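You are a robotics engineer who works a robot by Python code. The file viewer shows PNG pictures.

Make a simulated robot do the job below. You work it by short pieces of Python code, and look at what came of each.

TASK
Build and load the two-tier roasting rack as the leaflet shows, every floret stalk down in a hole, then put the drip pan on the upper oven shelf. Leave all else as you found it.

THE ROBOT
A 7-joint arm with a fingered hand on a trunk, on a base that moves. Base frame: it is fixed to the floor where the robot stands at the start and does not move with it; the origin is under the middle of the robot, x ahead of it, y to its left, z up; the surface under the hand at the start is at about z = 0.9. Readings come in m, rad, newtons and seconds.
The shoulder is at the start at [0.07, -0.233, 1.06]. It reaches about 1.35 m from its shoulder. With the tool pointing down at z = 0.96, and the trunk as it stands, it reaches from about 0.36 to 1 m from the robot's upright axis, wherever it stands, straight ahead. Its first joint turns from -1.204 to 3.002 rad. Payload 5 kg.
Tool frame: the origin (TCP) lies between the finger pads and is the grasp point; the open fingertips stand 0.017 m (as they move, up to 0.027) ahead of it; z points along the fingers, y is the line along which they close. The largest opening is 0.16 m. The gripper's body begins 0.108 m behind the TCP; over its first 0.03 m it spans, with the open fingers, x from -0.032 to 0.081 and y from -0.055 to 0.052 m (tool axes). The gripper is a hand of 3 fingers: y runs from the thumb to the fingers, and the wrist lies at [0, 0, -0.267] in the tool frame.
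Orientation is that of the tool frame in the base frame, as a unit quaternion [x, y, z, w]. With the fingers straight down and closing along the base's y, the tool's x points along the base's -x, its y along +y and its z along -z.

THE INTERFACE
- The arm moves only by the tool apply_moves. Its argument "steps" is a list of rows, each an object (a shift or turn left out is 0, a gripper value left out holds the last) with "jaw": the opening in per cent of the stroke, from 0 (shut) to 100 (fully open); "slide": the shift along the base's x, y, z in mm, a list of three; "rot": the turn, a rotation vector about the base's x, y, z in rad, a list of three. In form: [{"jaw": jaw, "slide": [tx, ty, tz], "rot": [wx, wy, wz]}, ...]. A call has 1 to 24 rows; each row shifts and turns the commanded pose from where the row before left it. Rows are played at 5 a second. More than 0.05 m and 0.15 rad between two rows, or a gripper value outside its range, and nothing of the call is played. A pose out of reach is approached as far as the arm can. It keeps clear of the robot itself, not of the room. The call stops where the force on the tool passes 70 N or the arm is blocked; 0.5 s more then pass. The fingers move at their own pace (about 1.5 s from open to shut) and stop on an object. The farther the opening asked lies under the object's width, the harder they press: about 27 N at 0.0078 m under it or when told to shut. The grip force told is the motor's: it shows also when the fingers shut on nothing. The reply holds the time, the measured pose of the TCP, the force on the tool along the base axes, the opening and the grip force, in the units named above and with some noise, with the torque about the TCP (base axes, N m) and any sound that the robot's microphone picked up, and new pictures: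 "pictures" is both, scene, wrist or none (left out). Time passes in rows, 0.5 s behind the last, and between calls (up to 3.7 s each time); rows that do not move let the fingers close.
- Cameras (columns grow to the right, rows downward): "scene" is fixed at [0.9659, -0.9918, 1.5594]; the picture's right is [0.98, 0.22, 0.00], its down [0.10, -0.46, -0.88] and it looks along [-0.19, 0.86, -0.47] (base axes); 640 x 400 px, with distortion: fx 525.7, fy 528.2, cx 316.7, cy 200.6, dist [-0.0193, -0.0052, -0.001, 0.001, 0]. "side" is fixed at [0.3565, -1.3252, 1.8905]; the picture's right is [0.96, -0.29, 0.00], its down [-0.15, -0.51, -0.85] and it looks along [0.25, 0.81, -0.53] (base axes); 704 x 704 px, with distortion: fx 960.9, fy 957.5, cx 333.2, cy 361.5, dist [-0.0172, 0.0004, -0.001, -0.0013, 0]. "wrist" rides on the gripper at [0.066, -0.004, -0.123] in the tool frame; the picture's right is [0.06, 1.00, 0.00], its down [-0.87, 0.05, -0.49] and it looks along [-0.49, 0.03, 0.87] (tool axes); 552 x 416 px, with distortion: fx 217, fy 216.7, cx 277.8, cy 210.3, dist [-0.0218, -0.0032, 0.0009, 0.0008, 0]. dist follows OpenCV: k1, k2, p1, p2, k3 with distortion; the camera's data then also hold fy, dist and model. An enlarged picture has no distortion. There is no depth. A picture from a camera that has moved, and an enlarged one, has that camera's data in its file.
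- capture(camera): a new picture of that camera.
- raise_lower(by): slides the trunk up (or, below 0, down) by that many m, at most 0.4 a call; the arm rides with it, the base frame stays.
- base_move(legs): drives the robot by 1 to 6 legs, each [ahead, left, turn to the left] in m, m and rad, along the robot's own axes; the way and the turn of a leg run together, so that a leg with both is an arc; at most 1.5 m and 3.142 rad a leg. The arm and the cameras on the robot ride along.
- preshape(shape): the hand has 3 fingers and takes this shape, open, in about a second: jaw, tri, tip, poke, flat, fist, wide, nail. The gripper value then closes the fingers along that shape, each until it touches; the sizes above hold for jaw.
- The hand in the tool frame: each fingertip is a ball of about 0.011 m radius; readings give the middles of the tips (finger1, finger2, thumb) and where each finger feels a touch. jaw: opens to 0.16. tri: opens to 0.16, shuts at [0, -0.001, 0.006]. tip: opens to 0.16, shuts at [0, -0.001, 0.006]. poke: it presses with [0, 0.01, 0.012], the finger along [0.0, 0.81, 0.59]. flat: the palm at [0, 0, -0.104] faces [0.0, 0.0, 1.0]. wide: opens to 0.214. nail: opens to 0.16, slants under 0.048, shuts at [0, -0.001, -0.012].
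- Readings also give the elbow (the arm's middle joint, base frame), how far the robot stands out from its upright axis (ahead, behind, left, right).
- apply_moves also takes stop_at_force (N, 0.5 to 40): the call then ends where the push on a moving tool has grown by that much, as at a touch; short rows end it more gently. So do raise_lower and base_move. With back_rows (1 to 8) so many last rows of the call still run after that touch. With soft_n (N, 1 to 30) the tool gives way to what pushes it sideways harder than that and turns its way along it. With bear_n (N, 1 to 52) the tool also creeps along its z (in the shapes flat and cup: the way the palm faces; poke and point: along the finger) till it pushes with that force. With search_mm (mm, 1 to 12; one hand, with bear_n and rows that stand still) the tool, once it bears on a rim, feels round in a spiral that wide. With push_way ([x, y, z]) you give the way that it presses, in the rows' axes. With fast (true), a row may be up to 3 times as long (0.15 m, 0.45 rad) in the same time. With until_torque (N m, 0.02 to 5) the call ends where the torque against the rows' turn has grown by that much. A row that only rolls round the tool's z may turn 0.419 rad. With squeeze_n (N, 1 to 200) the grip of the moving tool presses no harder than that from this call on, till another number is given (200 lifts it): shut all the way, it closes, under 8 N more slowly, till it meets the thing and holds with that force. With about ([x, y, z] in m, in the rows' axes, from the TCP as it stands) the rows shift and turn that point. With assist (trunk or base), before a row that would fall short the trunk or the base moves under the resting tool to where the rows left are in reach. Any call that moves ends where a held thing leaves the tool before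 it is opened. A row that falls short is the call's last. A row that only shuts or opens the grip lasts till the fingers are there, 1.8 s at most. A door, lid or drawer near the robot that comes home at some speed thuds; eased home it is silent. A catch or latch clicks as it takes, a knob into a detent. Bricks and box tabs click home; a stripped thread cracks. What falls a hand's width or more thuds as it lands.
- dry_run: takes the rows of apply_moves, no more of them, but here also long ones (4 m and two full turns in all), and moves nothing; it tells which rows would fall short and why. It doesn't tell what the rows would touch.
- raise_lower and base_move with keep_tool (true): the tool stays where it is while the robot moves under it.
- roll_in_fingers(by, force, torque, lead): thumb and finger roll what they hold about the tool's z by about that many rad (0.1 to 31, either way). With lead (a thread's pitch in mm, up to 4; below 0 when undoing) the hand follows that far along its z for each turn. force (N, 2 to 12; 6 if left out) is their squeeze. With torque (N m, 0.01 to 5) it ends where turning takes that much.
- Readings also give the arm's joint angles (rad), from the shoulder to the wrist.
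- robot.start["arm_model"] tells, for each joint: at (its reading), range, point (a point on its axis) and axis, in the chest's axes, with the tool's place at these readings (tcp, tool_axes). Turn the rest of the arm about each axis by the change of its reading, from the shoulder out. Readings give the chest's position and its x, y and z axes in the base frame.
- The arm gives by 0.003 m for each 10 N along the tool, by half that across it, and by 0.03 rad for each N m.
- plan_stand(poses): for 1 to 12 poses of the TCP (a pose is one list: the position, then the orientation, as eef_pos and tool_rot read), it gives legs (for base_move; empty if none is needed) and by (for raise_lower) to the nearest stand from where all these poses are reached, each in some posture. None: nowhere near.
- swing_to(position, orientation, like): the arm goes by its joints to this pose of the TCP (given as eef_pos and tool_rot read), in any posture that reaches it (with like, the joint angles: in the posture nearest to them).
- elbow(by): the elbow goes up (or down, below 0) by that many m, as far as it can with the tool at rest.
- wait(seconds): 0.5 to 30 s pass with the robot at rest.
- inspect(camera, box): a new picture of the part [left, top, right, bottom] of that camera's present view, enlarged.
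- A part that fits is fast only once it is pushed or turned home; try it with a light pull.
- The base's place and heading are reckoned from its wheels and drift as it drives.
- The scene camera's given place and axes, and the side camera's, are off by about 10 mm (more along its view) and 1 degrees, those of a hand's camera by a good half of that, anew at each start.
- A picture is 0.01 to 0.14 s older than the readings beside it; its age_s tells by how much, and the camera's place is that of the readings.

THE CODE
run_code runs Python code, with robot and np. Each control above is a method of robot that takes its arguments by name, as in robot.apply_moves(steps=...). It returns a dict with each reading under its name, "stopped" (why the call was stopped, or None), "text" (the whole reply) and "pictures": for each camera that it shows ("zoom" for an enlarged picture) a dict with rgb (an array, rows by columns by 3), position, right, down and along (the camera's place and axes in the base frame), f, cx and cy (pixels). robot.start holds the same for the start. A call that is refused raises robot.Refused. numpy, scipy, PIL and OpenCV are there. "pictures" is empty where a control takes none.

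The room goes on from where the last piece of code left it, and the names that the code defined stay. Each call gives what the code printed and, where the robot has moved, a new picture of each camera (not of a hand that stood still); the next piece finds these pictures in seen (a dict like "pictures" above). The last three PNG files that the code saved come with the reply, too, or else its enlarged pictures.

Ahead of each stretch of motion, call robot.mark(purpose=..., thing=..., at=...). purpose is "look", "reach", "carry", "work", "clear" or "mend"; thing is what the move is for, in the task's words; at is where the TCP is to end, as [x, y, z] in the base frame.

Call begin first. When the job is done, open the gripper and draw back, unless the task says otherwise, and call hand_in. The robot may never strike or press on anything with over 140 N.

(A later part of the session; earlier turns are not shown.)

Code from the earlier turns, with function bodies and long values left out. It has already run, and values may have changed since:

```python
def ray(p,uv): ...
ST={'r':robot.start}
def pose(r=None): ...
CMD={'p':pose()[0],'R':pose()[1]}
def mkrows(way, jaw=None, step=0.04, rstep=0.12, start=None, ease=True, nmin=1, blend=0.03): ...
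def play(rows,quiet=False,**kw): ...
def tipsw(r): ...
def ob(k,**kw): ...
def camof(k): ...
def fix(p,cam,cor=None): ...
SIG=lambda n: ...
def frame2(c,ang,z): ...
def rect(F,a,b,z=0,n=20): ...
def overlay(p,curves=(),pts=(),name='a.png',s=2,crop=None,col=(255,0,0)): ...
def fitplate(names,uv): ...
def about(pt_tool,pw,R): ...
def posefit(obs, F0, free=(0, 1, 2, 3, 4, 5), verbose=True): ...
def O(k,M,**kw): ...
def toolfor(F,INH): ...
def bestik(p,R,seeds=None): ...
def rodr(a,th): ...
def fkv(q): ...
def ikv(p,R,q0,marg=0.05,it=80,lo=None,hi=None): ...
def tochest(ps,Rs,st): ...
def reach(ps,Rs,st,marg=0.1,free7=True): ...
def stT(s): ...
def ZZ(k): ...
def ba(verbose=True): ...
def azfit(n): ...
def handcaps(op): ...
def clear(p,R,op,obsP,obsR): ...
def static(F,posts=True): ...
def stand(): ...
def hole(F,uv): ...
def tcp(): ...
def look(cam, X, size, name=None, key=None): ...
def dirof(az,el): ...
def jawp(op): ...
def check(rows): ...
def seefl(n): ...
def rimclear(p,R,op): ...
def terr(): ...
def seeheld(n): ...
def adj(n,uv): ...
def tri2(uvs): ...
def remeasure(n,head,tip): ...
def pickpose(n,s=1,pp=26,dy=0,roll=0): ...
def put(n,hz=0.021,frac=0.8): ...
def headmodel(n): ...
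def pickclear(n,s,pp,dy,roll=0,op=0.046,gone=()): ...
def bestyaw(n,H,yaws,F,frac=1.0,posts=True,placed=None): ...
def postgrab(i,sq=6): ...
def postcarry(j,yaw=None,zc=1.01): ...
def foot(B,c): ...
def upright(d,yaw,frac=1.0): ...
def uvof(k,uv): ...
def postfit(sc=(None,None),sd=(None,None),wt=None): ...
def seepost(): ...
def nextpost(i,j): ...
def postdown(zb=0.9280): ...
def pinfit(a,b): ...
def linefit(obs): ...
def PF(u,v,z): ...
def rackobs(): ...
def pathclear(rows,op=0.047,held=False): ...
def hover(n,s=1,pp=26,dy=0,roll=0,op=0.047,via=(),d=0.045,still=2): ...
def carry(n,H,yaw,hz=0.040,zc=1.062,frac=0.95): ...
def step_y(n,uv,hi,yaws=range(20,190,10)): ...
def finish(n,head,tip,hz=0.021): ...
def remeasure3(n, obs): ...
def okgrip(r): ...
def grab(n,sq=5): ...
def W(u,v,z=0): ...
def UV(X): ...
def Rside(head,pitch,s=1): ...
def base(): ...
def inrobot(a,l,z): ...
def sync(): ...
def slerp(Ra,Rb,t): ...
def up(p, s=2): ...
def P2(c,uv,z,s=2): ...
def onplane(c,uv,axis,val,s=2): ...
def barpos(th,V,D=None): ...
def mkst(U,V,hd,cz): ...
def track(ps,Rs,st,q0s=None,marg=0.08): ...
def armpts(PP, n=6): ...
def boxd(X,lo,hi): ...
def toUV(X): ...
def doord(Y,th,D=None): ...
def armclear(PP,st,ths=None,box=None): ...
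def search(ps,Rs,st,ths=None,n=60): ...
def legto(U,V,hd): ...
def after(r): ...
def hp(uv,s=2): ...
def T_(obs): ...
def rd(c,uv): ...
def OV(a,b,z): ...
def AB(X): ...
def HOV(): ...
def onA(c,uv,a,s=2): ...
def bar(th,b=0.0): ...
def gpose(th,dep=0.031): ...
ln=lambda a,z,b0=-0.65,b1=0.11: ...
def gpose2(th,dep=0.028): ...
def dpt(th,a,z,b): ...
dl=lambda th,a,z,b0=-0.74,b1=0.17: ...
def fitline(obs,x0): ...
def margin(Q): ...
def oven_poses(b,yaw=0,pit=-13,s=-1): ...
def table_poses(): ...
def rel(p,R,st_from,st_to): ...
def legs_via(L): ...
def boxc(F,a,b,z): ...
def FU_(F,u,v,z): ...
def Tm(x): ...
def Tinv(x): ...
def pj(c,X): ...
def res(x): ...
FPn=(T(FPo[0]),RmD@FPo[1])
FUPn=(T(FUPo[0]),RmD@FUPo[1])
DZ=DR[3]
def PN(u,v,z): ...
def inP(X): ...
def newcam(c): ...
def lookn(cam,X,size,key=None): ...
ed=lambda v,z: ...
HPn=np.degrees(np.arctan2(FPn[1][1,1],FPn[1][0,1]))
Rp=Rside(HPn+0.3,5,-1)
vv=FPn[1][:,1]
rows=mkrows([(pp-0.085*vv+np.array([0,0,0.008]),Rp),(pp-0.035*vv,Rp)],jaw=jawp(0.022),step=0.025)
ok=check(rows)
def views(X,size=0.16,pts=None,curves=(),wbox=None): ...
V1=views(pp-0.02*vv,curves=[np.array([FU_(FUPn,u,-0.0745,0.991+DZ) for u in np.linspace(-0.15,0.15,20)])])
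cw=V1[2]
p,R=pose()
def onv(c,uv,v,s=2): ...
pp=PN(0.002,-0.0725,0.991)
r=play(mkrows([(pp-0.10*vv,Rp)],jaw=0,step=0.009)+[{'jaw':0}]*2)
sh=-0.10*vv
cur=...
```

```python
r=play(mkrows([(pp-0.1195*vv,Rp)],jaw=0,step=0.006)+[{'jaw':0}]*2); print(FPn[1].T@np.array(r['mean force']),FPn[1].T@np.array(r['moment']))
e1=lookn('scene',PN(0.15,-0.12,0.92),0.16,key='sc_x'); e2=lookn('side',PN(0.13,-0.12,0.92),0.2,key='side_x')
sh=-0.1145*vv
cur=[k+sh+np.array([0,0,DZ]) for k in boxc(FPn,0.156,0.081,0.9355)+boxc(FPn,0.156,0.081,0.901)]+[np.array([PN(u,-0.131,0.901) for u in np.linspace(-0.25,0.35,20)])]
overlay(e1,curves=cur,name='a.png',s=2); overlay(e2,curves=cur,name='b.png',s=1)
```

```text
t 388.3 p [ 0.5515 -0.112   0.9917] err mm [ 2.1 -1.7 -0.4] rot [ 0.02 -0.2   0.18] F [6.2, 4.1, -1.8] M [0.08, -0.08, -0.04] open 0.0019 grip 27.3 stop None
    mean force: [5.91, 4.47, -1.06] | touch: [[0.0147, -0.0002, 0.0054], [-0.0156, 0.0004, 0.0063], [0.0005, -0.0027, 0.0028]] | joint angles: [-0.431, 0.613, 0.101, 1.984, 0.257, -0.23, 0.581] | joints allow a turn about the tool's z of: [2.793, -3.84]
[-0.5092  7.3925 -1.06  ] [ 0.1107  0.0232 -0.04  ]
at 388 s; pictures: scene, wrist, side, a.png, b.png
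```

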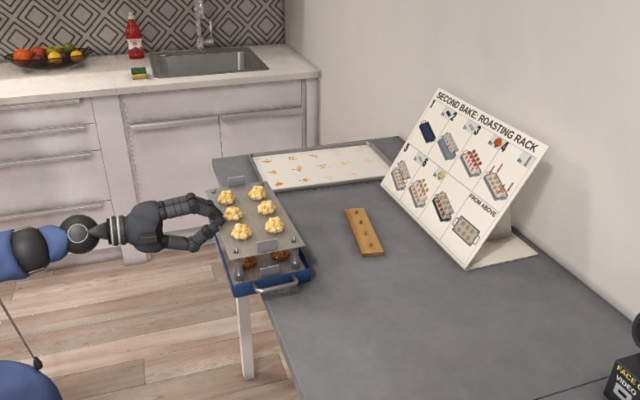

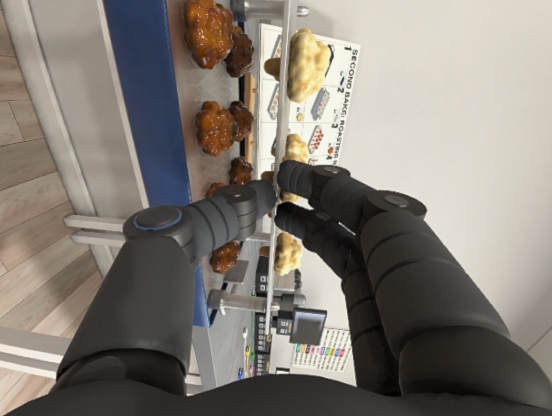

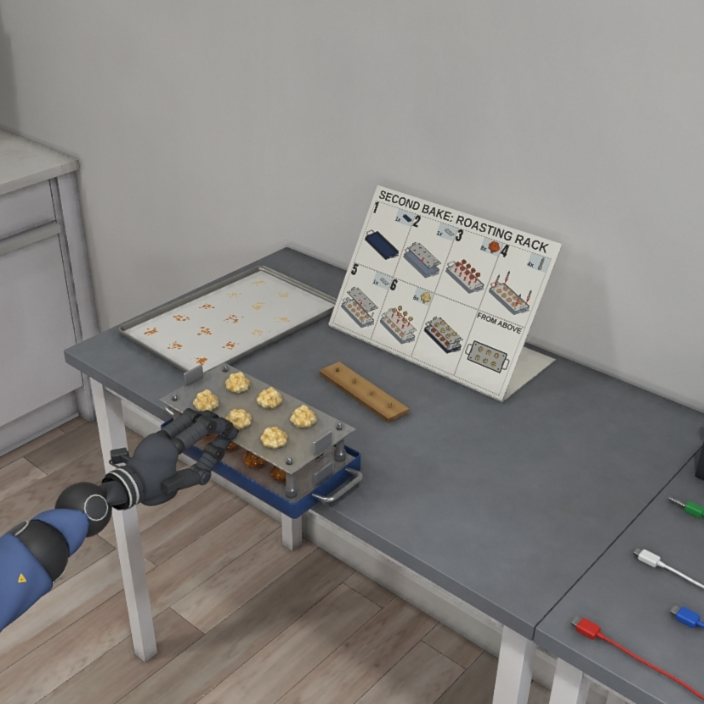

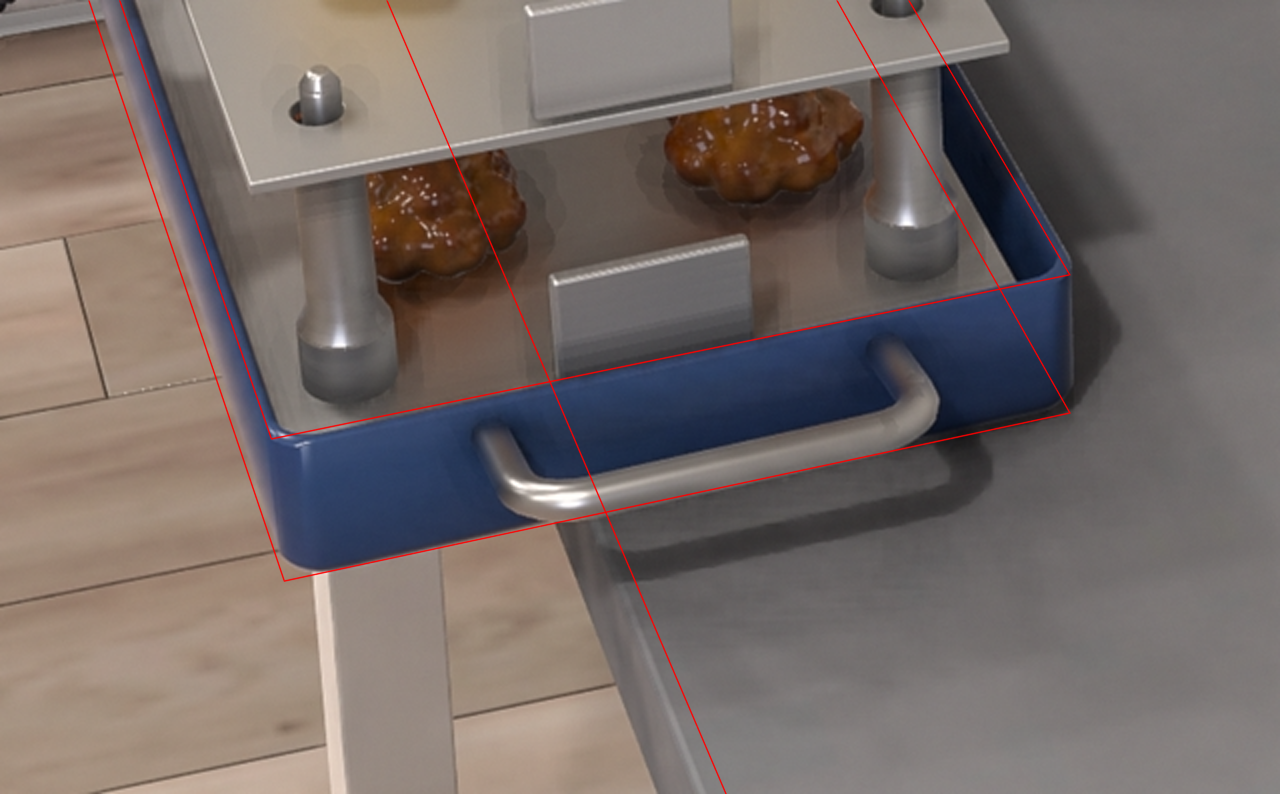

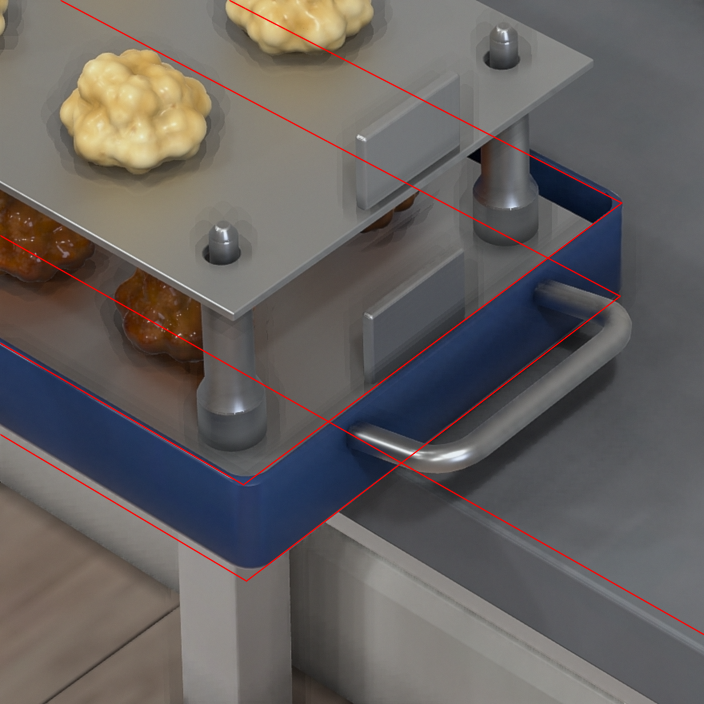

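```python
r=play([{'jaw':0,'slide':list(-2.5*vv)}]*2+[{'jaw':0}]+[{'jaw':0,'slide':list(2.2*vv)}]+[{'jaw':0}]*3); print(FPn[1].T@np.array(r['mean force']),FPn[1].T@np.array(r['moment']))
F=FPn[1].T@np.array(r['mean force']); Mo=FPn[1].T@np.array(r['moment']); t_=inP(r['eef_pos'])
print('hand moment about the edge (+ = tipping)',-( (t_[1]+0.131)*F[2]-(t_[2]-0.901)*F[1] + Mo[0]))
e1=lookn('scene',PN(0.15,-0.12,0.92),0.16,key='sc_x')
sh=-0.1185*vv
cur=[k+sh+np.array([0,0,DZ]) for k in boxc(FPn,0.156,0.081,0.9355)+boxc(FPn,0.156,0.081,0.901)]+[np.array([PN(u,-0.131,0.901) for u in np.linspace(-0.25,0.35,20)])]
overlay(e1,curves=cur,name='a.png',s=2)
```

```text
t 389.8 p [ 0.5485 -0.1137  0.9918] err mm [ 1.4 -1.9 -0.3] rot [ 0.16 -0.28  0.18] F [3.8, 4.3, 0.2] M [0.03, -0.13, -0.03] open 0.002 grip 26.9 stop None
    mean force: [4.55, 3.87, -0.13] | touch: [[0.015, 0.0001, 0.0068], [-0.0148, 0.001, 0.0062], [0.0002, -0.0026, 0.0028]] | joint angles: [-0.438, 0.613, 0.103, 1.99, 0.258, -0.227, 0.581] | joints allow a turn about the tool's z of: [2.793, -3.84]
[-0.7508  5.9258 -0.13  ] [ 0.1252 -0.046  -0.03  ]
hand moment about the edge (+ = tipping) 0.3983255780882456
at 390 s; pictures: scene, wrist, side, a.png
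```

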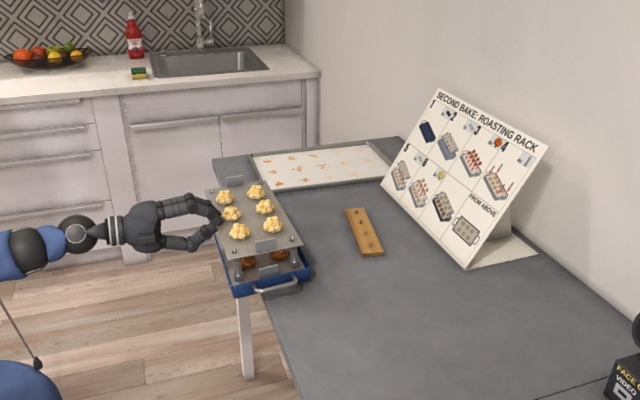

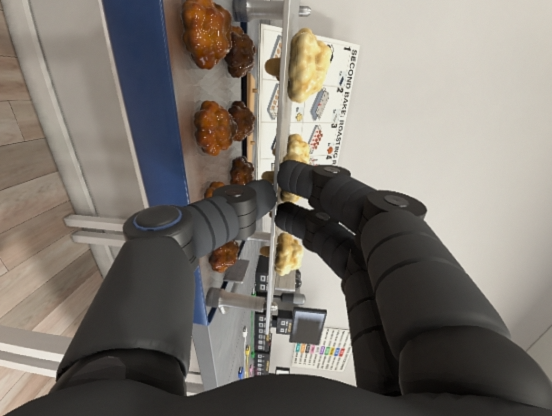

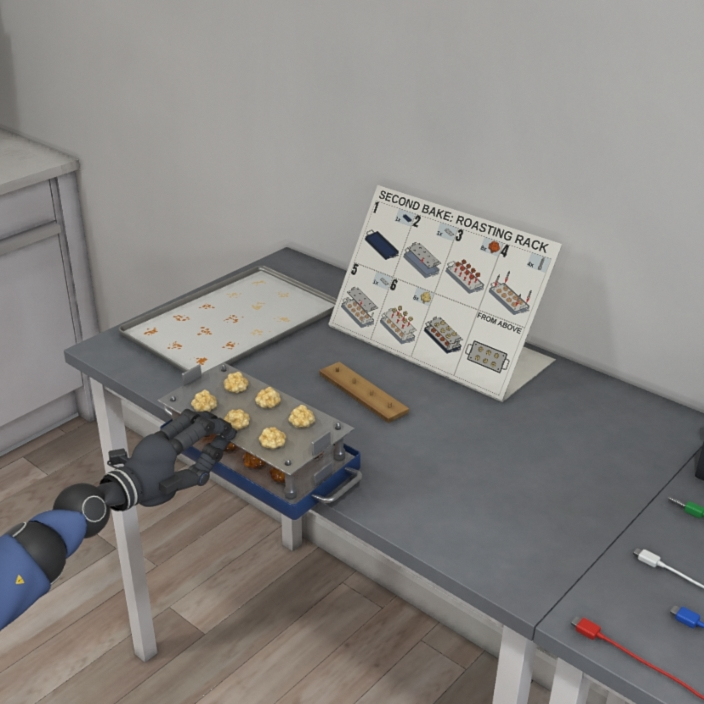

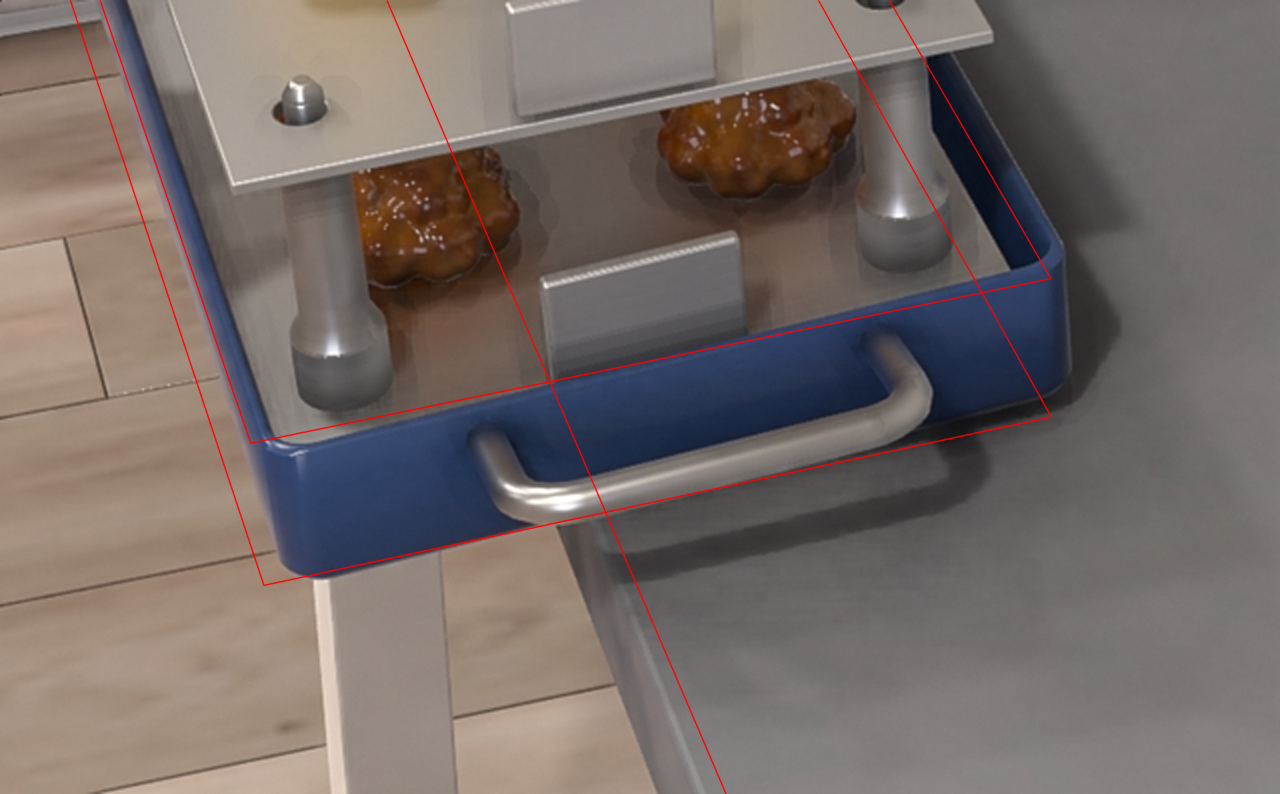

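```python
r=play([{'jaw':0,'slide':list(1.5*vv)}]*3+[{'jaw':0}]*3)
def edgem(r):
    F=FPn[1].T@np.array(r['mean force']); Mo=FPn[1].T@np.array(r['moment']); t_=inP(r['eef_pos'])
    print('F',F.round(2),'M',Mo.round(2),'tcp',t_.round(4),'hand moment about the edge (+ = tipping)',round(-( (t_[1]+0.131)*F[2]-(t_[2]-0.901)*F[1] + Mo[0]),3))
edgem(r)
e1=lookn('scene',PN(0.15,-0.12,0.92),0.16,key='sc_x')
sh=-0.1135*vv
cur=[k+sh+np.array([0,0,DZ]) for k in boxc(FPn,0.156,0.081,0.9355)+boxc(FPn,0.156,0.081,0.901)]+[np.array([PN(u,-0.131,0.901) for u in np.linspace(-0.25,0.35,20)])]
overlay(e1,curves=cur,name='a.png',s=2)
```

```text
t 391.1 p [ 0.5523 -0.1111  0.9936] err mm [ 1.4 -1.8  1.5] rot [ 0.13 -0.18  0.14] F [4.2, 2.0, 0.2] M [0.02, -0.03, 0.0] open 0.0019 grip 27.0 stop None
    mean force: [4.47, 2.89, 0.04] | touch: [[0.0149, -0.0002, 0.0057], [-0.015, -0.0002, 0.0062], [-0.0002, -0.0026, 0.0028]] | joint angles: [-0.428, 0.613, 0.101, 1.983, 0.253, -0.23, 0.583] | joints allow a turn about the tool's z of: [2.793, -3.84]
F [0.03 5.32 0.04] M [0.04 0.   0.  ] tcp [ 0.0043 -0.1901  0.9925] hand moment about the edge (+ = tipping) 0.454
at 391 s; pictures: scene, wrist, side, a.png
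```

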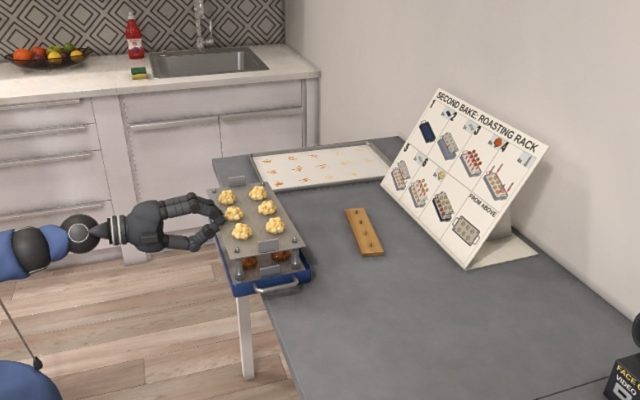

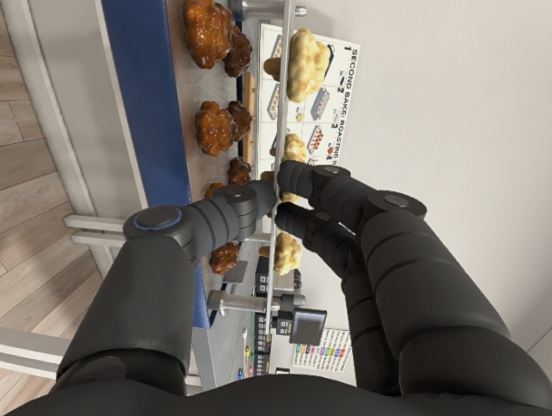

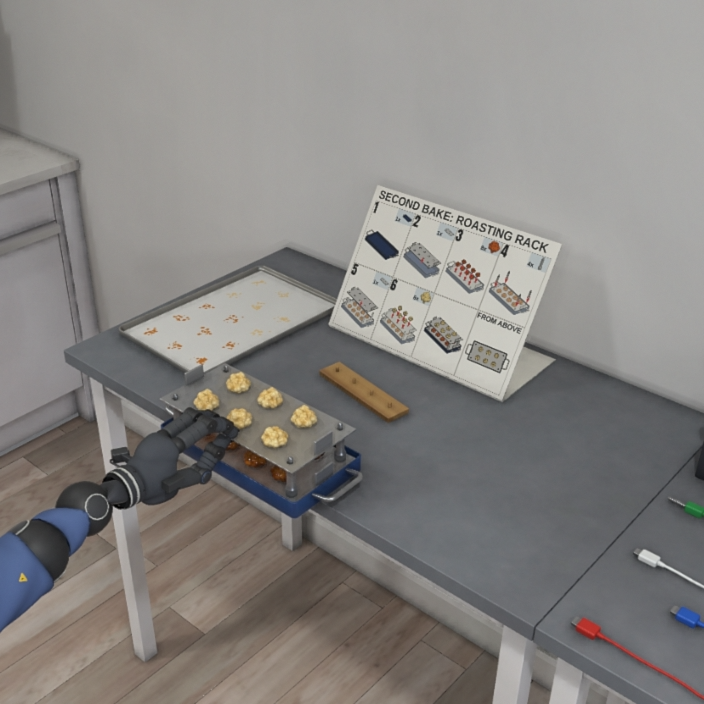

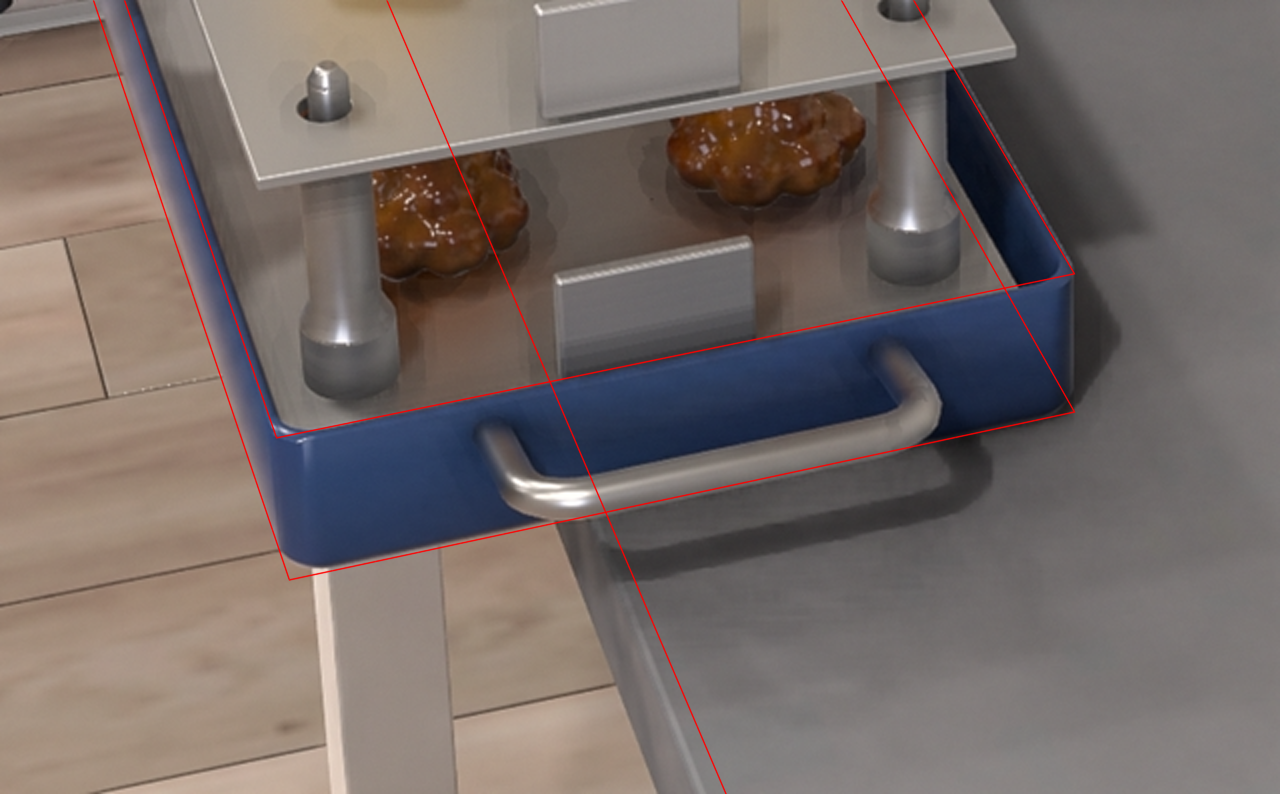

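```python
Rc=Rside(HPn,-18,-1); pc=PN(0.001,-0.1694,0.9463)
robot.mark(purpose='reach',thing='drip pan with the rack',at=list(map(float,pc)))
p0=CMD['p'].copy()
J=lambda op:jawp(op)
rowsA=[{'jaw':J(0.012),'slide':list(1.0*vv)},{'jaw':J(0.022)},{'jaw':J(0.022)}]
r=play(rowsA); print(r['fingertips'])
assert 'touch' not in r
p0=CMD['p'].copy()
way=[(p0-0.04*vv,Rp),(PN(0.001,-0.258,0.968),Rside(HPn,-7,-1)),(PN(0.001,-0.252,0.9475),Rc),(pc-0.032*vv,Rc)]
rows=mkrows(way,jaw=J(0.022),step=0.014,rstep=0.06)
# open only once the tips are clear of the plate
pos=p0.copy(); k0=None
for i,row in enumerate(rows):
    pos=pos+np.array(row.get('slide',[0,0,0]))/1000
    if k0 is None and inP(pos)[1]<-0.222: k0=i
    if k0 is not None: row['jaw']=J(min(0.11,0.022+0.025*(i-k0+1)))
    print(i,inP(pos).round(3),round(row['jaw'],1))
print(check(rows))
```

```text
t 394.0 p [ 0.5514 -0.1112  0.9924] err mm [-0.3 -2.4  0.3] rot [ 0.02 -0.02  0.22] F [-0.7, -0.4, 0.0] M [-0.03, 0.03, 0.06] open 0.0214 grip 0.0 stop None
    mean force: [-0.09, -0.01, -0.07] | joint angles: [-0.428, 0.613, 0.101, 1.983, 0.251, -0.232, 0.583] | joints allow a turn about the tool's z of: [2.793, -3.84]
[[0.0155, 0.0214, 0.0061], [-0.0149, 0.0208, 0.0065], [-0.0003, -0.0218, 0.0058]]
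0 [ 0.002 -0.196  0.991] 13.7
1 [ 0.002 -0.209  0.991] 13.7
2 [ 0.002 -0.222  0.991] 29.4
3 [ 0.002 -0.233  0.988] 45.0
4 [ 0.002 -0.241  0.982] 60.6
5 [ 0.001 -0.248  0.976] 68.8
6 [ 0.001 -0.256  0.97 ] 68.8
7 [ 0.001 -0.257  0.963] 68.8
8 [ 0.001 -0.255  0.957] 68.8
9 [ 0.001 -0.253  0.951] 68.8
10 [ 0.001 -0.247  0.947] 68.8
11 [ 0.001 -0.234  0.947] 68.8
12 [ 0.001 -0.221  0.947] 68.8
13 [ 0.001 -0.208  0.946] 68.8
14 [ 0.001 -0.201  0.946] 68.8
True
at 394 s; pictures: scene, wrist, side
```

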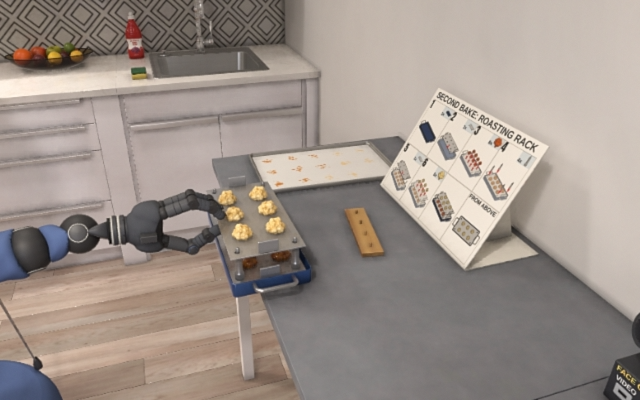

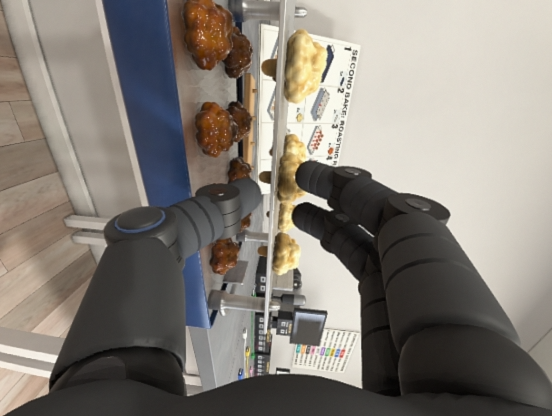

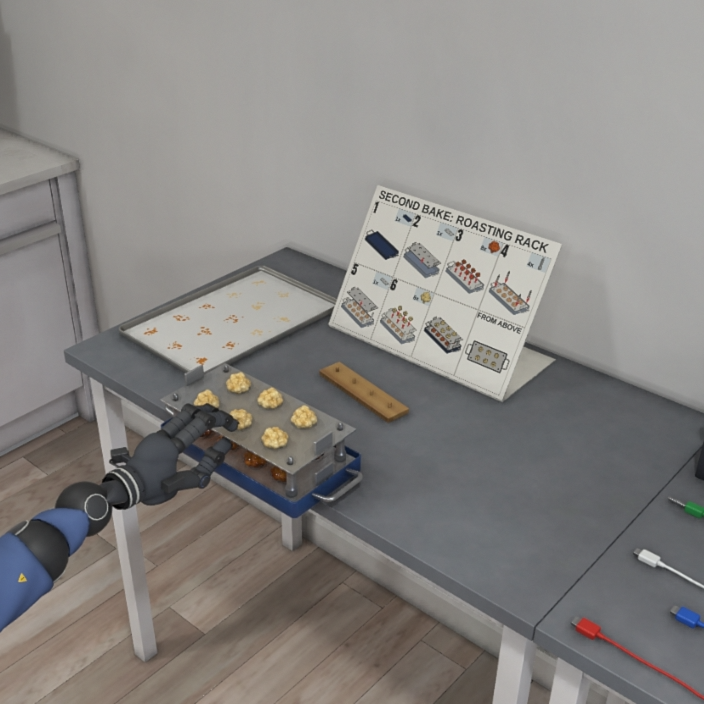

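```python
r=play(rows+[{'jaw':J(0.11)}]); print(r['fingertips'])
cur=[np.array([PN(u,-0.1925,0.991) for u in np.linspace(-0.15,0.15,20)])]+[k+sh+np.array([0,0,DZ]) for k in boxc(FPn,0.156,0.081,0.9355)[:1]+boxc(FPn,0.156,0.081,0.901)[:1]]+[np.array([PN(u,-0.131,0.901) for u in np.linspace(-0.25,0.25,20)])]
V3=views(PN(0,-0.18,0.94),size=0.22,curves=cur,wbox=[100,30,460,301])
```

```text
t 397.5 p [ 0.5414 -0.1171  0.9471] err mm [ 0.4 -2.5 -0.3] rot [-0.22 -0.14  0.03] F [1.1, -0.5, -0.6] M [-0.01, -0.03, 0.04] open 0.108 grip 0.0 stop None
    joint angles: [-0.342, 0.442, 0.044, 1.691, 0.426, 0.384, 0.506] | joints allow a turn about the tool's z of: [2.967, -3.84]
[[0.015, 0.0651, 0.0077], [-0.0144, 0.0651, 0.0071], [0.0005, -0.0668, 0.0047]]
tips in pan frame [array([-0.012 , -0.2153,  1.0103]), array([ 0.0174, -0.2158,  1.0102]), array([ 0.0031, -0.1774,  0.884 ])]
at 397 s; pictures: scene, wrist, side, a.png, b.png, c.png
```

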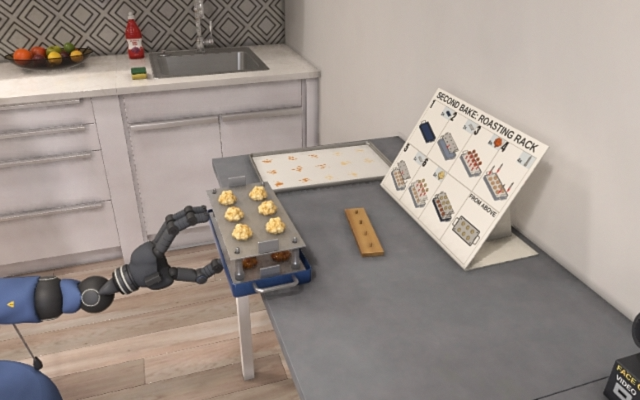

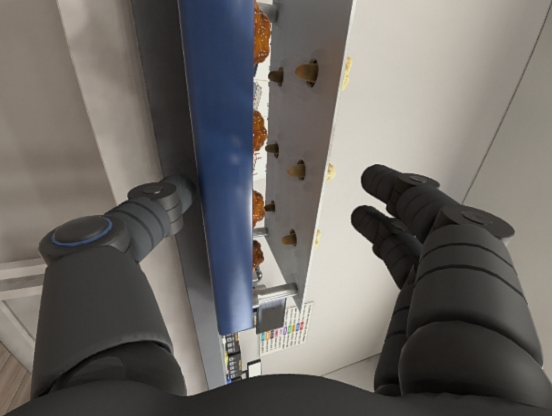

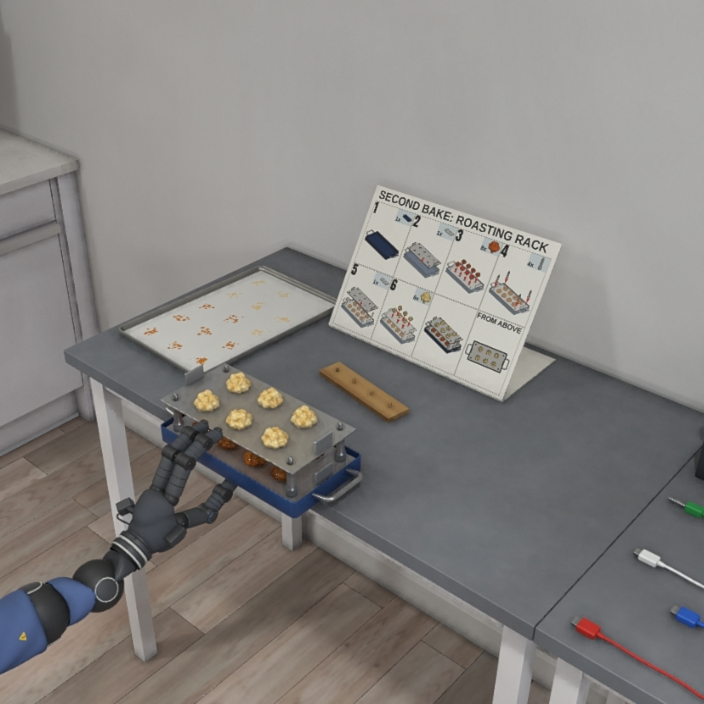

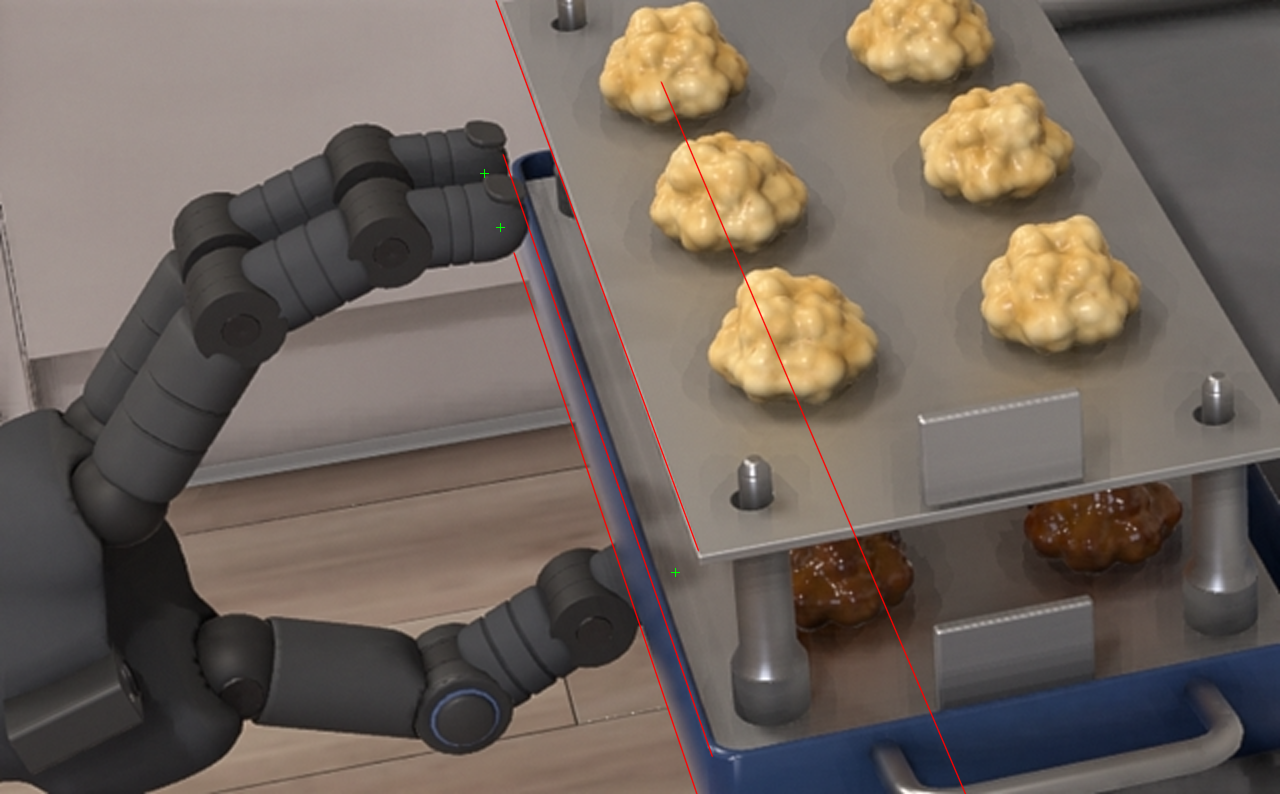

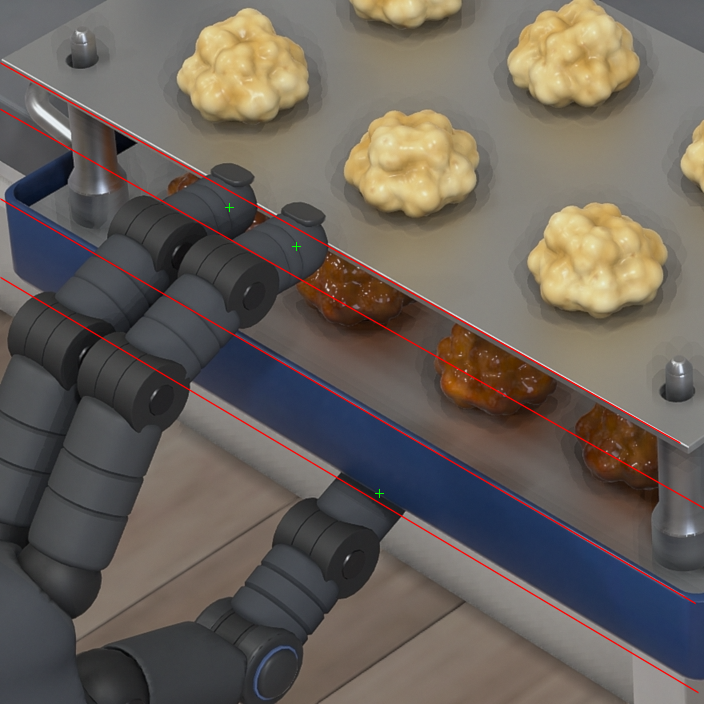

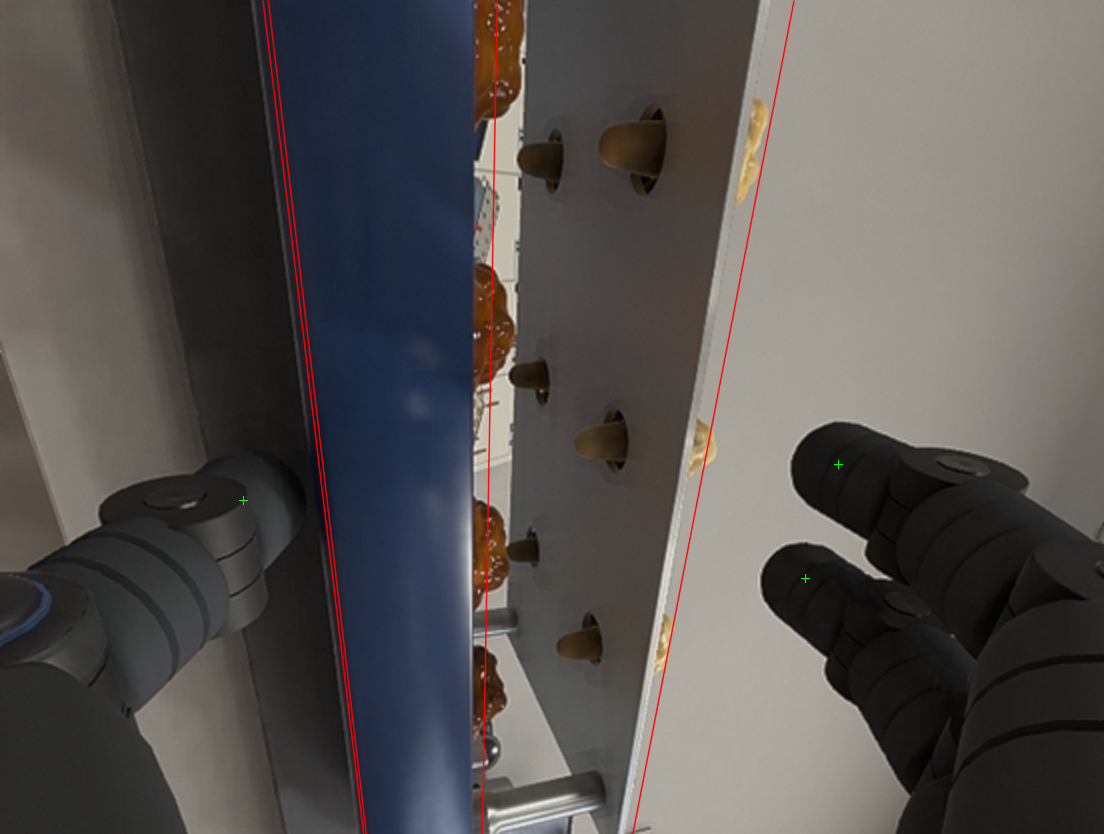

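```python
cw=V3[2]
print('plate top',onv(cw,(771,5),-0.1925),onv(cw,(704,400),-0.1925),onv(cw,(626,825),-0.1925))
print('rim',onv(cw,(474,5),-0.1945),onv(cw,(473,400),-0.1945),onv(cw,(473,800),-0.1945))
print('bottom',onv(cw,(262,5),-0.19),onv(cw,(308,400),-0.19),onv(cw,(360,825),-0.19))
print('balls',onv(cw,(791,468),-0.2153),onv(cw,(761,582),-0.2158),onv(cw,(305,500),-0.1774),'cam',inP(cw['position']).round(4))
r=play(mkrows([(pc-np.array([0,0,0.001]),Rc)],jaw=J(0.11),step=0.005),stop_at_force=2.5); print(r['fingertips'],r['stopped'])
V4=views(PN(0,-0.17,0.94),size=0.22,curves=cur,wbox=[100,30,460,301])
```

```text
plate top [-0.0919 -0.1925  0.9865] [-0.0206 -0.1925  0.9877] [ 0.1292 -0.1925  0.9877]
rim [-0.0848 -0.1945  0.9319] [-0.0228 -0.1945  0.932 ] [ 0.0963 -0.1945  0.9326]
bottom [-0.0817 -0.19    0.9008] [-0.0224 -0.19    0.9004] [ 0.1017 -0.19    0.9003]
balls [-0.0119 -0.2153  0.9976] [ 0.0168 -0.2158  0.9972] [ 0.0041 -0.1774  0.8969] cam [-0.0591 -0.3207  0.9031]
t 399.4 p [ 0.5693 -0.098   0.9464] err mm [ 1.5 -0.9  0. ] rot [-0.27 -0.03  0.15] F [-0.1, -0.1, -0.5] M [-0.01, -0.01, 0.03] open 0.108 grip 0.1 stop None
    joint angles: [-0.283, 0.443, 0.035, 1.644, 0.408, 0.379, 0.504] | joints allow a turn about the tool's z of: [3.142, -3.84]
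[[0.015, 0.0651, 0.0077], [-0.0144, 0.0651, 0.0071], [0.0005, -0.0668, 0.0047]] None
tips in pan frame [array([-0.0126, -0.1814,  1.0096]), array([ 0.0168, -0.1819,  1.0095]), array([ 0.0023, -0.1437,  0.8832])]
at 399 s; pictures: scene, wrist, side, a.png, b.png, c.png
```

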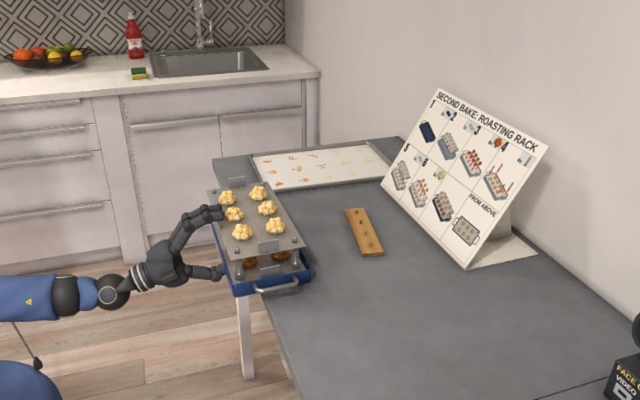

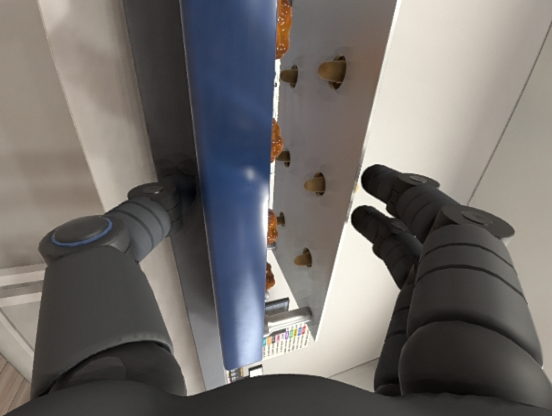

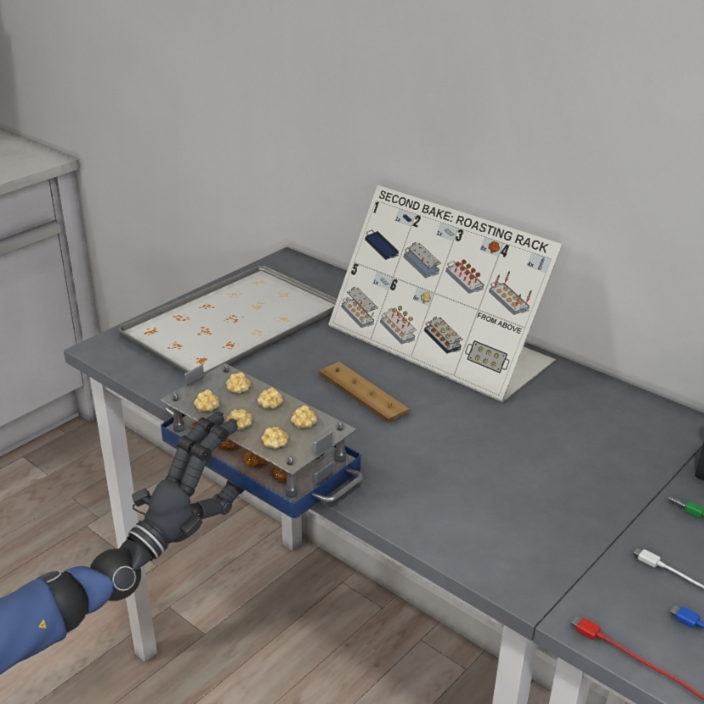

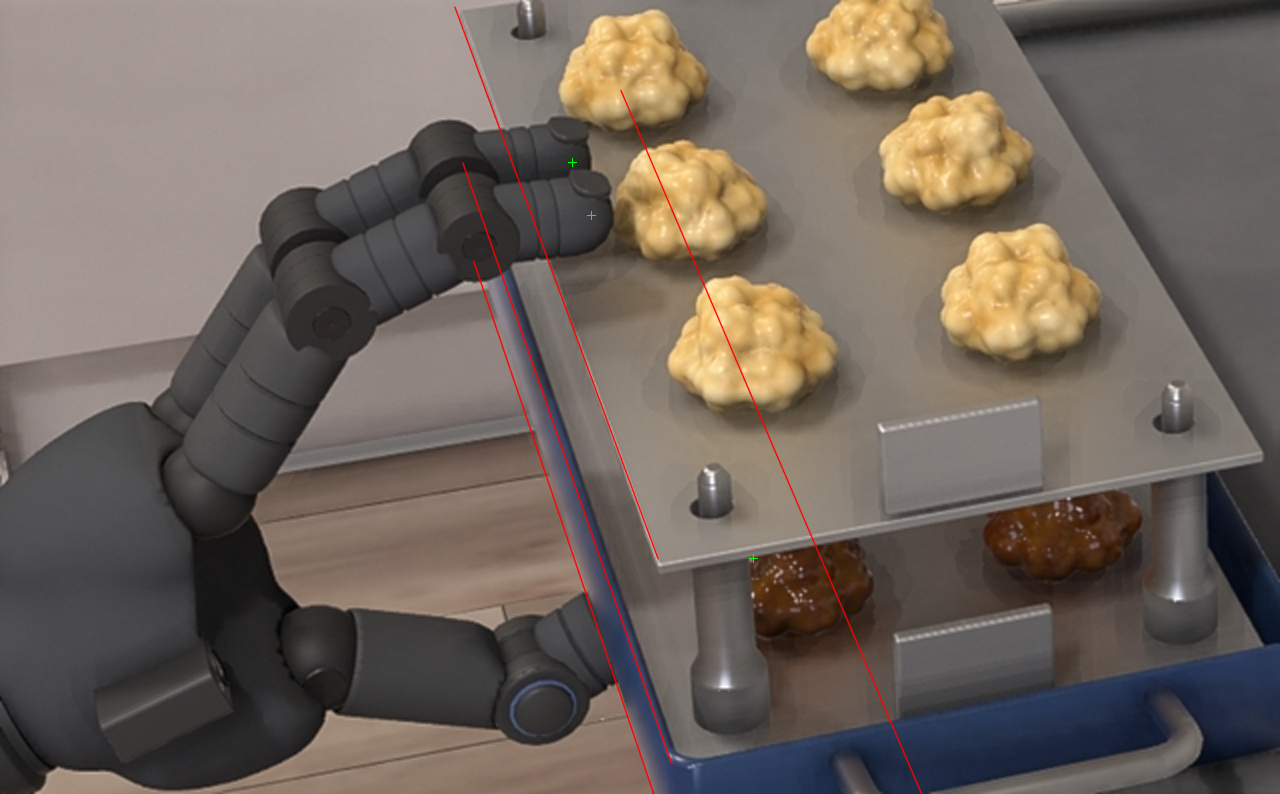

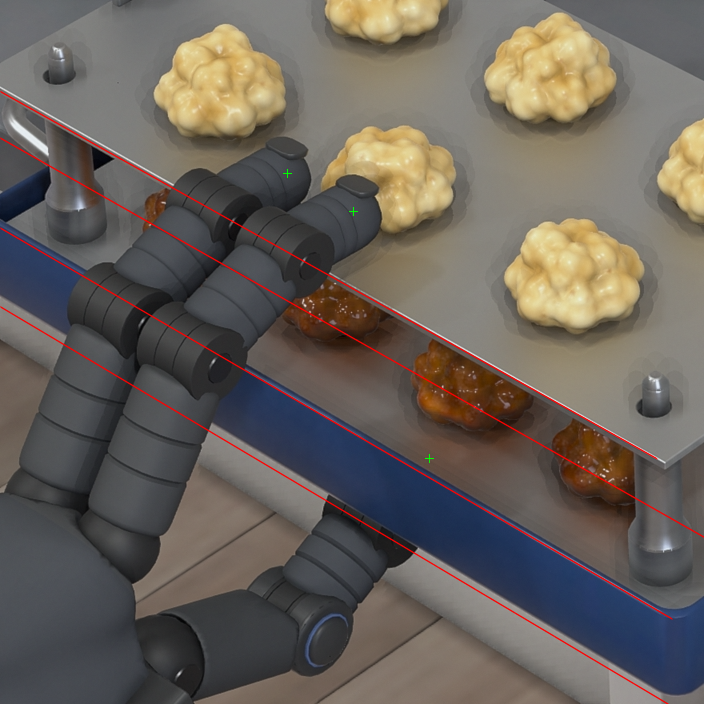

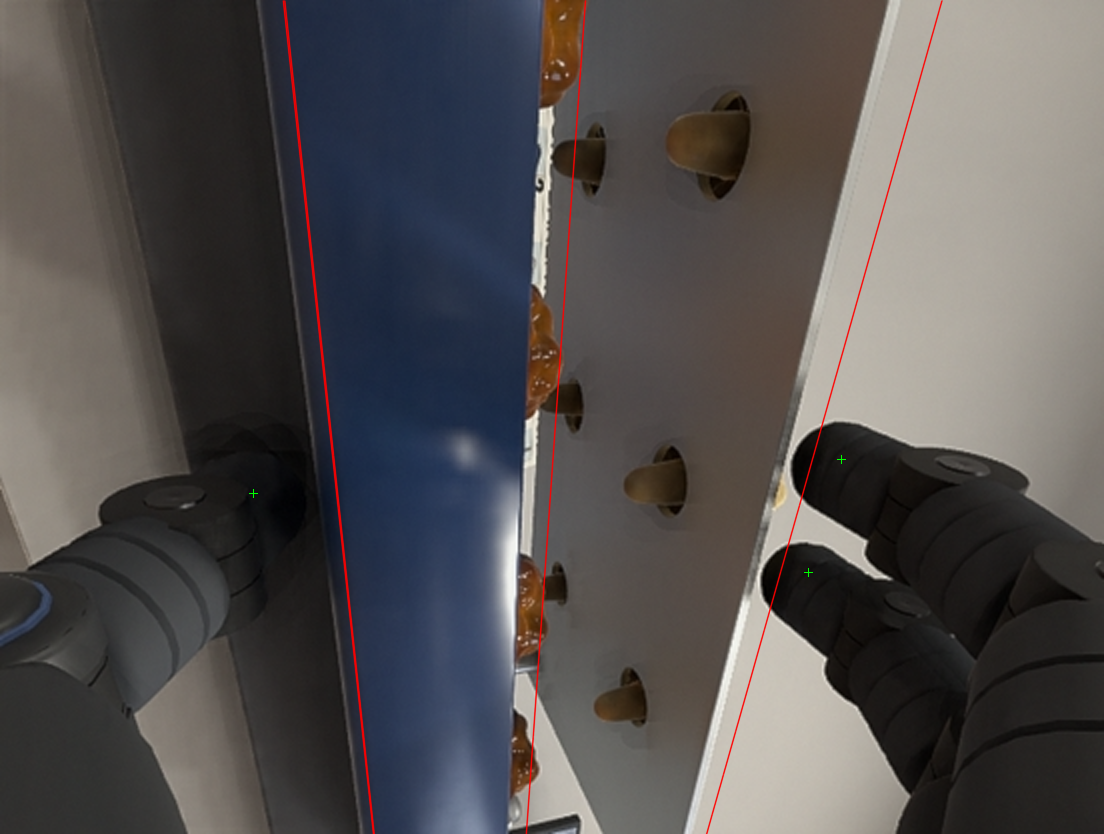

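```python
pth=CMD['p']+CMD['R']@np.array([0,-0.062,0.005])
Rc2=Rside(HPn,-20.3,-1); pc2=pth-Rc2@np.array([0,-0.062,0.005])+0.001*vv
rows=mkrows([(pc2,Rc2)],jaw=J(0.102),step=0.002,nmin=3)
r=play(rows); print(r['fingertips'])
r=play([{'jaw':J(0.094)},{'jaw':J(0.088)},{'jaw':J(0.07)},{'jaw':0},{'jaw':0},{'jaw':0}],squeeze_n=200); print(r['fingertips']); edgem(r)
V5=views(PN(0,-0.15,0.94),size=0.25,curves=cur,wbox=[100,30,460,301])
```

```text
t 400.5 p [ 0.5665 -0.1006  0.9457] err mm [-0.2 -2.8  0.4] rot [-0.07  0.26  0.08] F [-0.2, -0.4, -0.2] M [0.0, 0.03, 0.0] open 0.0996 grip 0.1 stop None
    joint angles: [-0.272, 0.429, 0.035, 1.62, 0.421, 0.431, 0.51] | joints allow a turn about the tool's z of: [3.142, -3.84]
[[0.0154, 0.0612, 0.0069], [-0.0156, 0.061, 0.0074], [0.0007, -0.063, 0.0052]]
t 412.0 p [ 0.5676 -0.0993  0.9431] err mm [ 0.9 -1.5 -2.2] rot [-0.58  0.72  0.13] F [-0.4, -0.4, -4.7] M [-0.4, 0.5, 0.0] open 0.0882 grip 27.4 stop None
    mean force: [1.03, 0.35, -3.16] | touch: [[0.0152, 0.0467, 0.0041], [-0.0153, 0.0458, 0.0037], [0.0004, -0.0492, 0.0066]] | joint angles: [-0.278, 0.435, 0.035, 1.628, 0.415, 0.412, 0.506] | joints allow a turn about the tool's z of: [3.142, -3.84]
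[[0.0145, 0.0541, 0.0062], [-0.0157, 0.0524, 0.0055], [-0.0005, -0.0569, 0.0052]]
F [ 0.27  1.05 -3.16] M [-0.64 -0.06  0.  ] tcp [ 0.0028 -0.1708  0.942 ] hand moment about the edge (+ = tipping) 0.555
tips in pan frame [array([-0.0118, -0.183 ,  0.9951]), array([ 0.0184, -0.183 ,  0.9933]), array([ 0.0033, -0.147 ,  0.8901])]
at 415 s; pictures: scene, wrist, side, a.png, b.png, c.png
```

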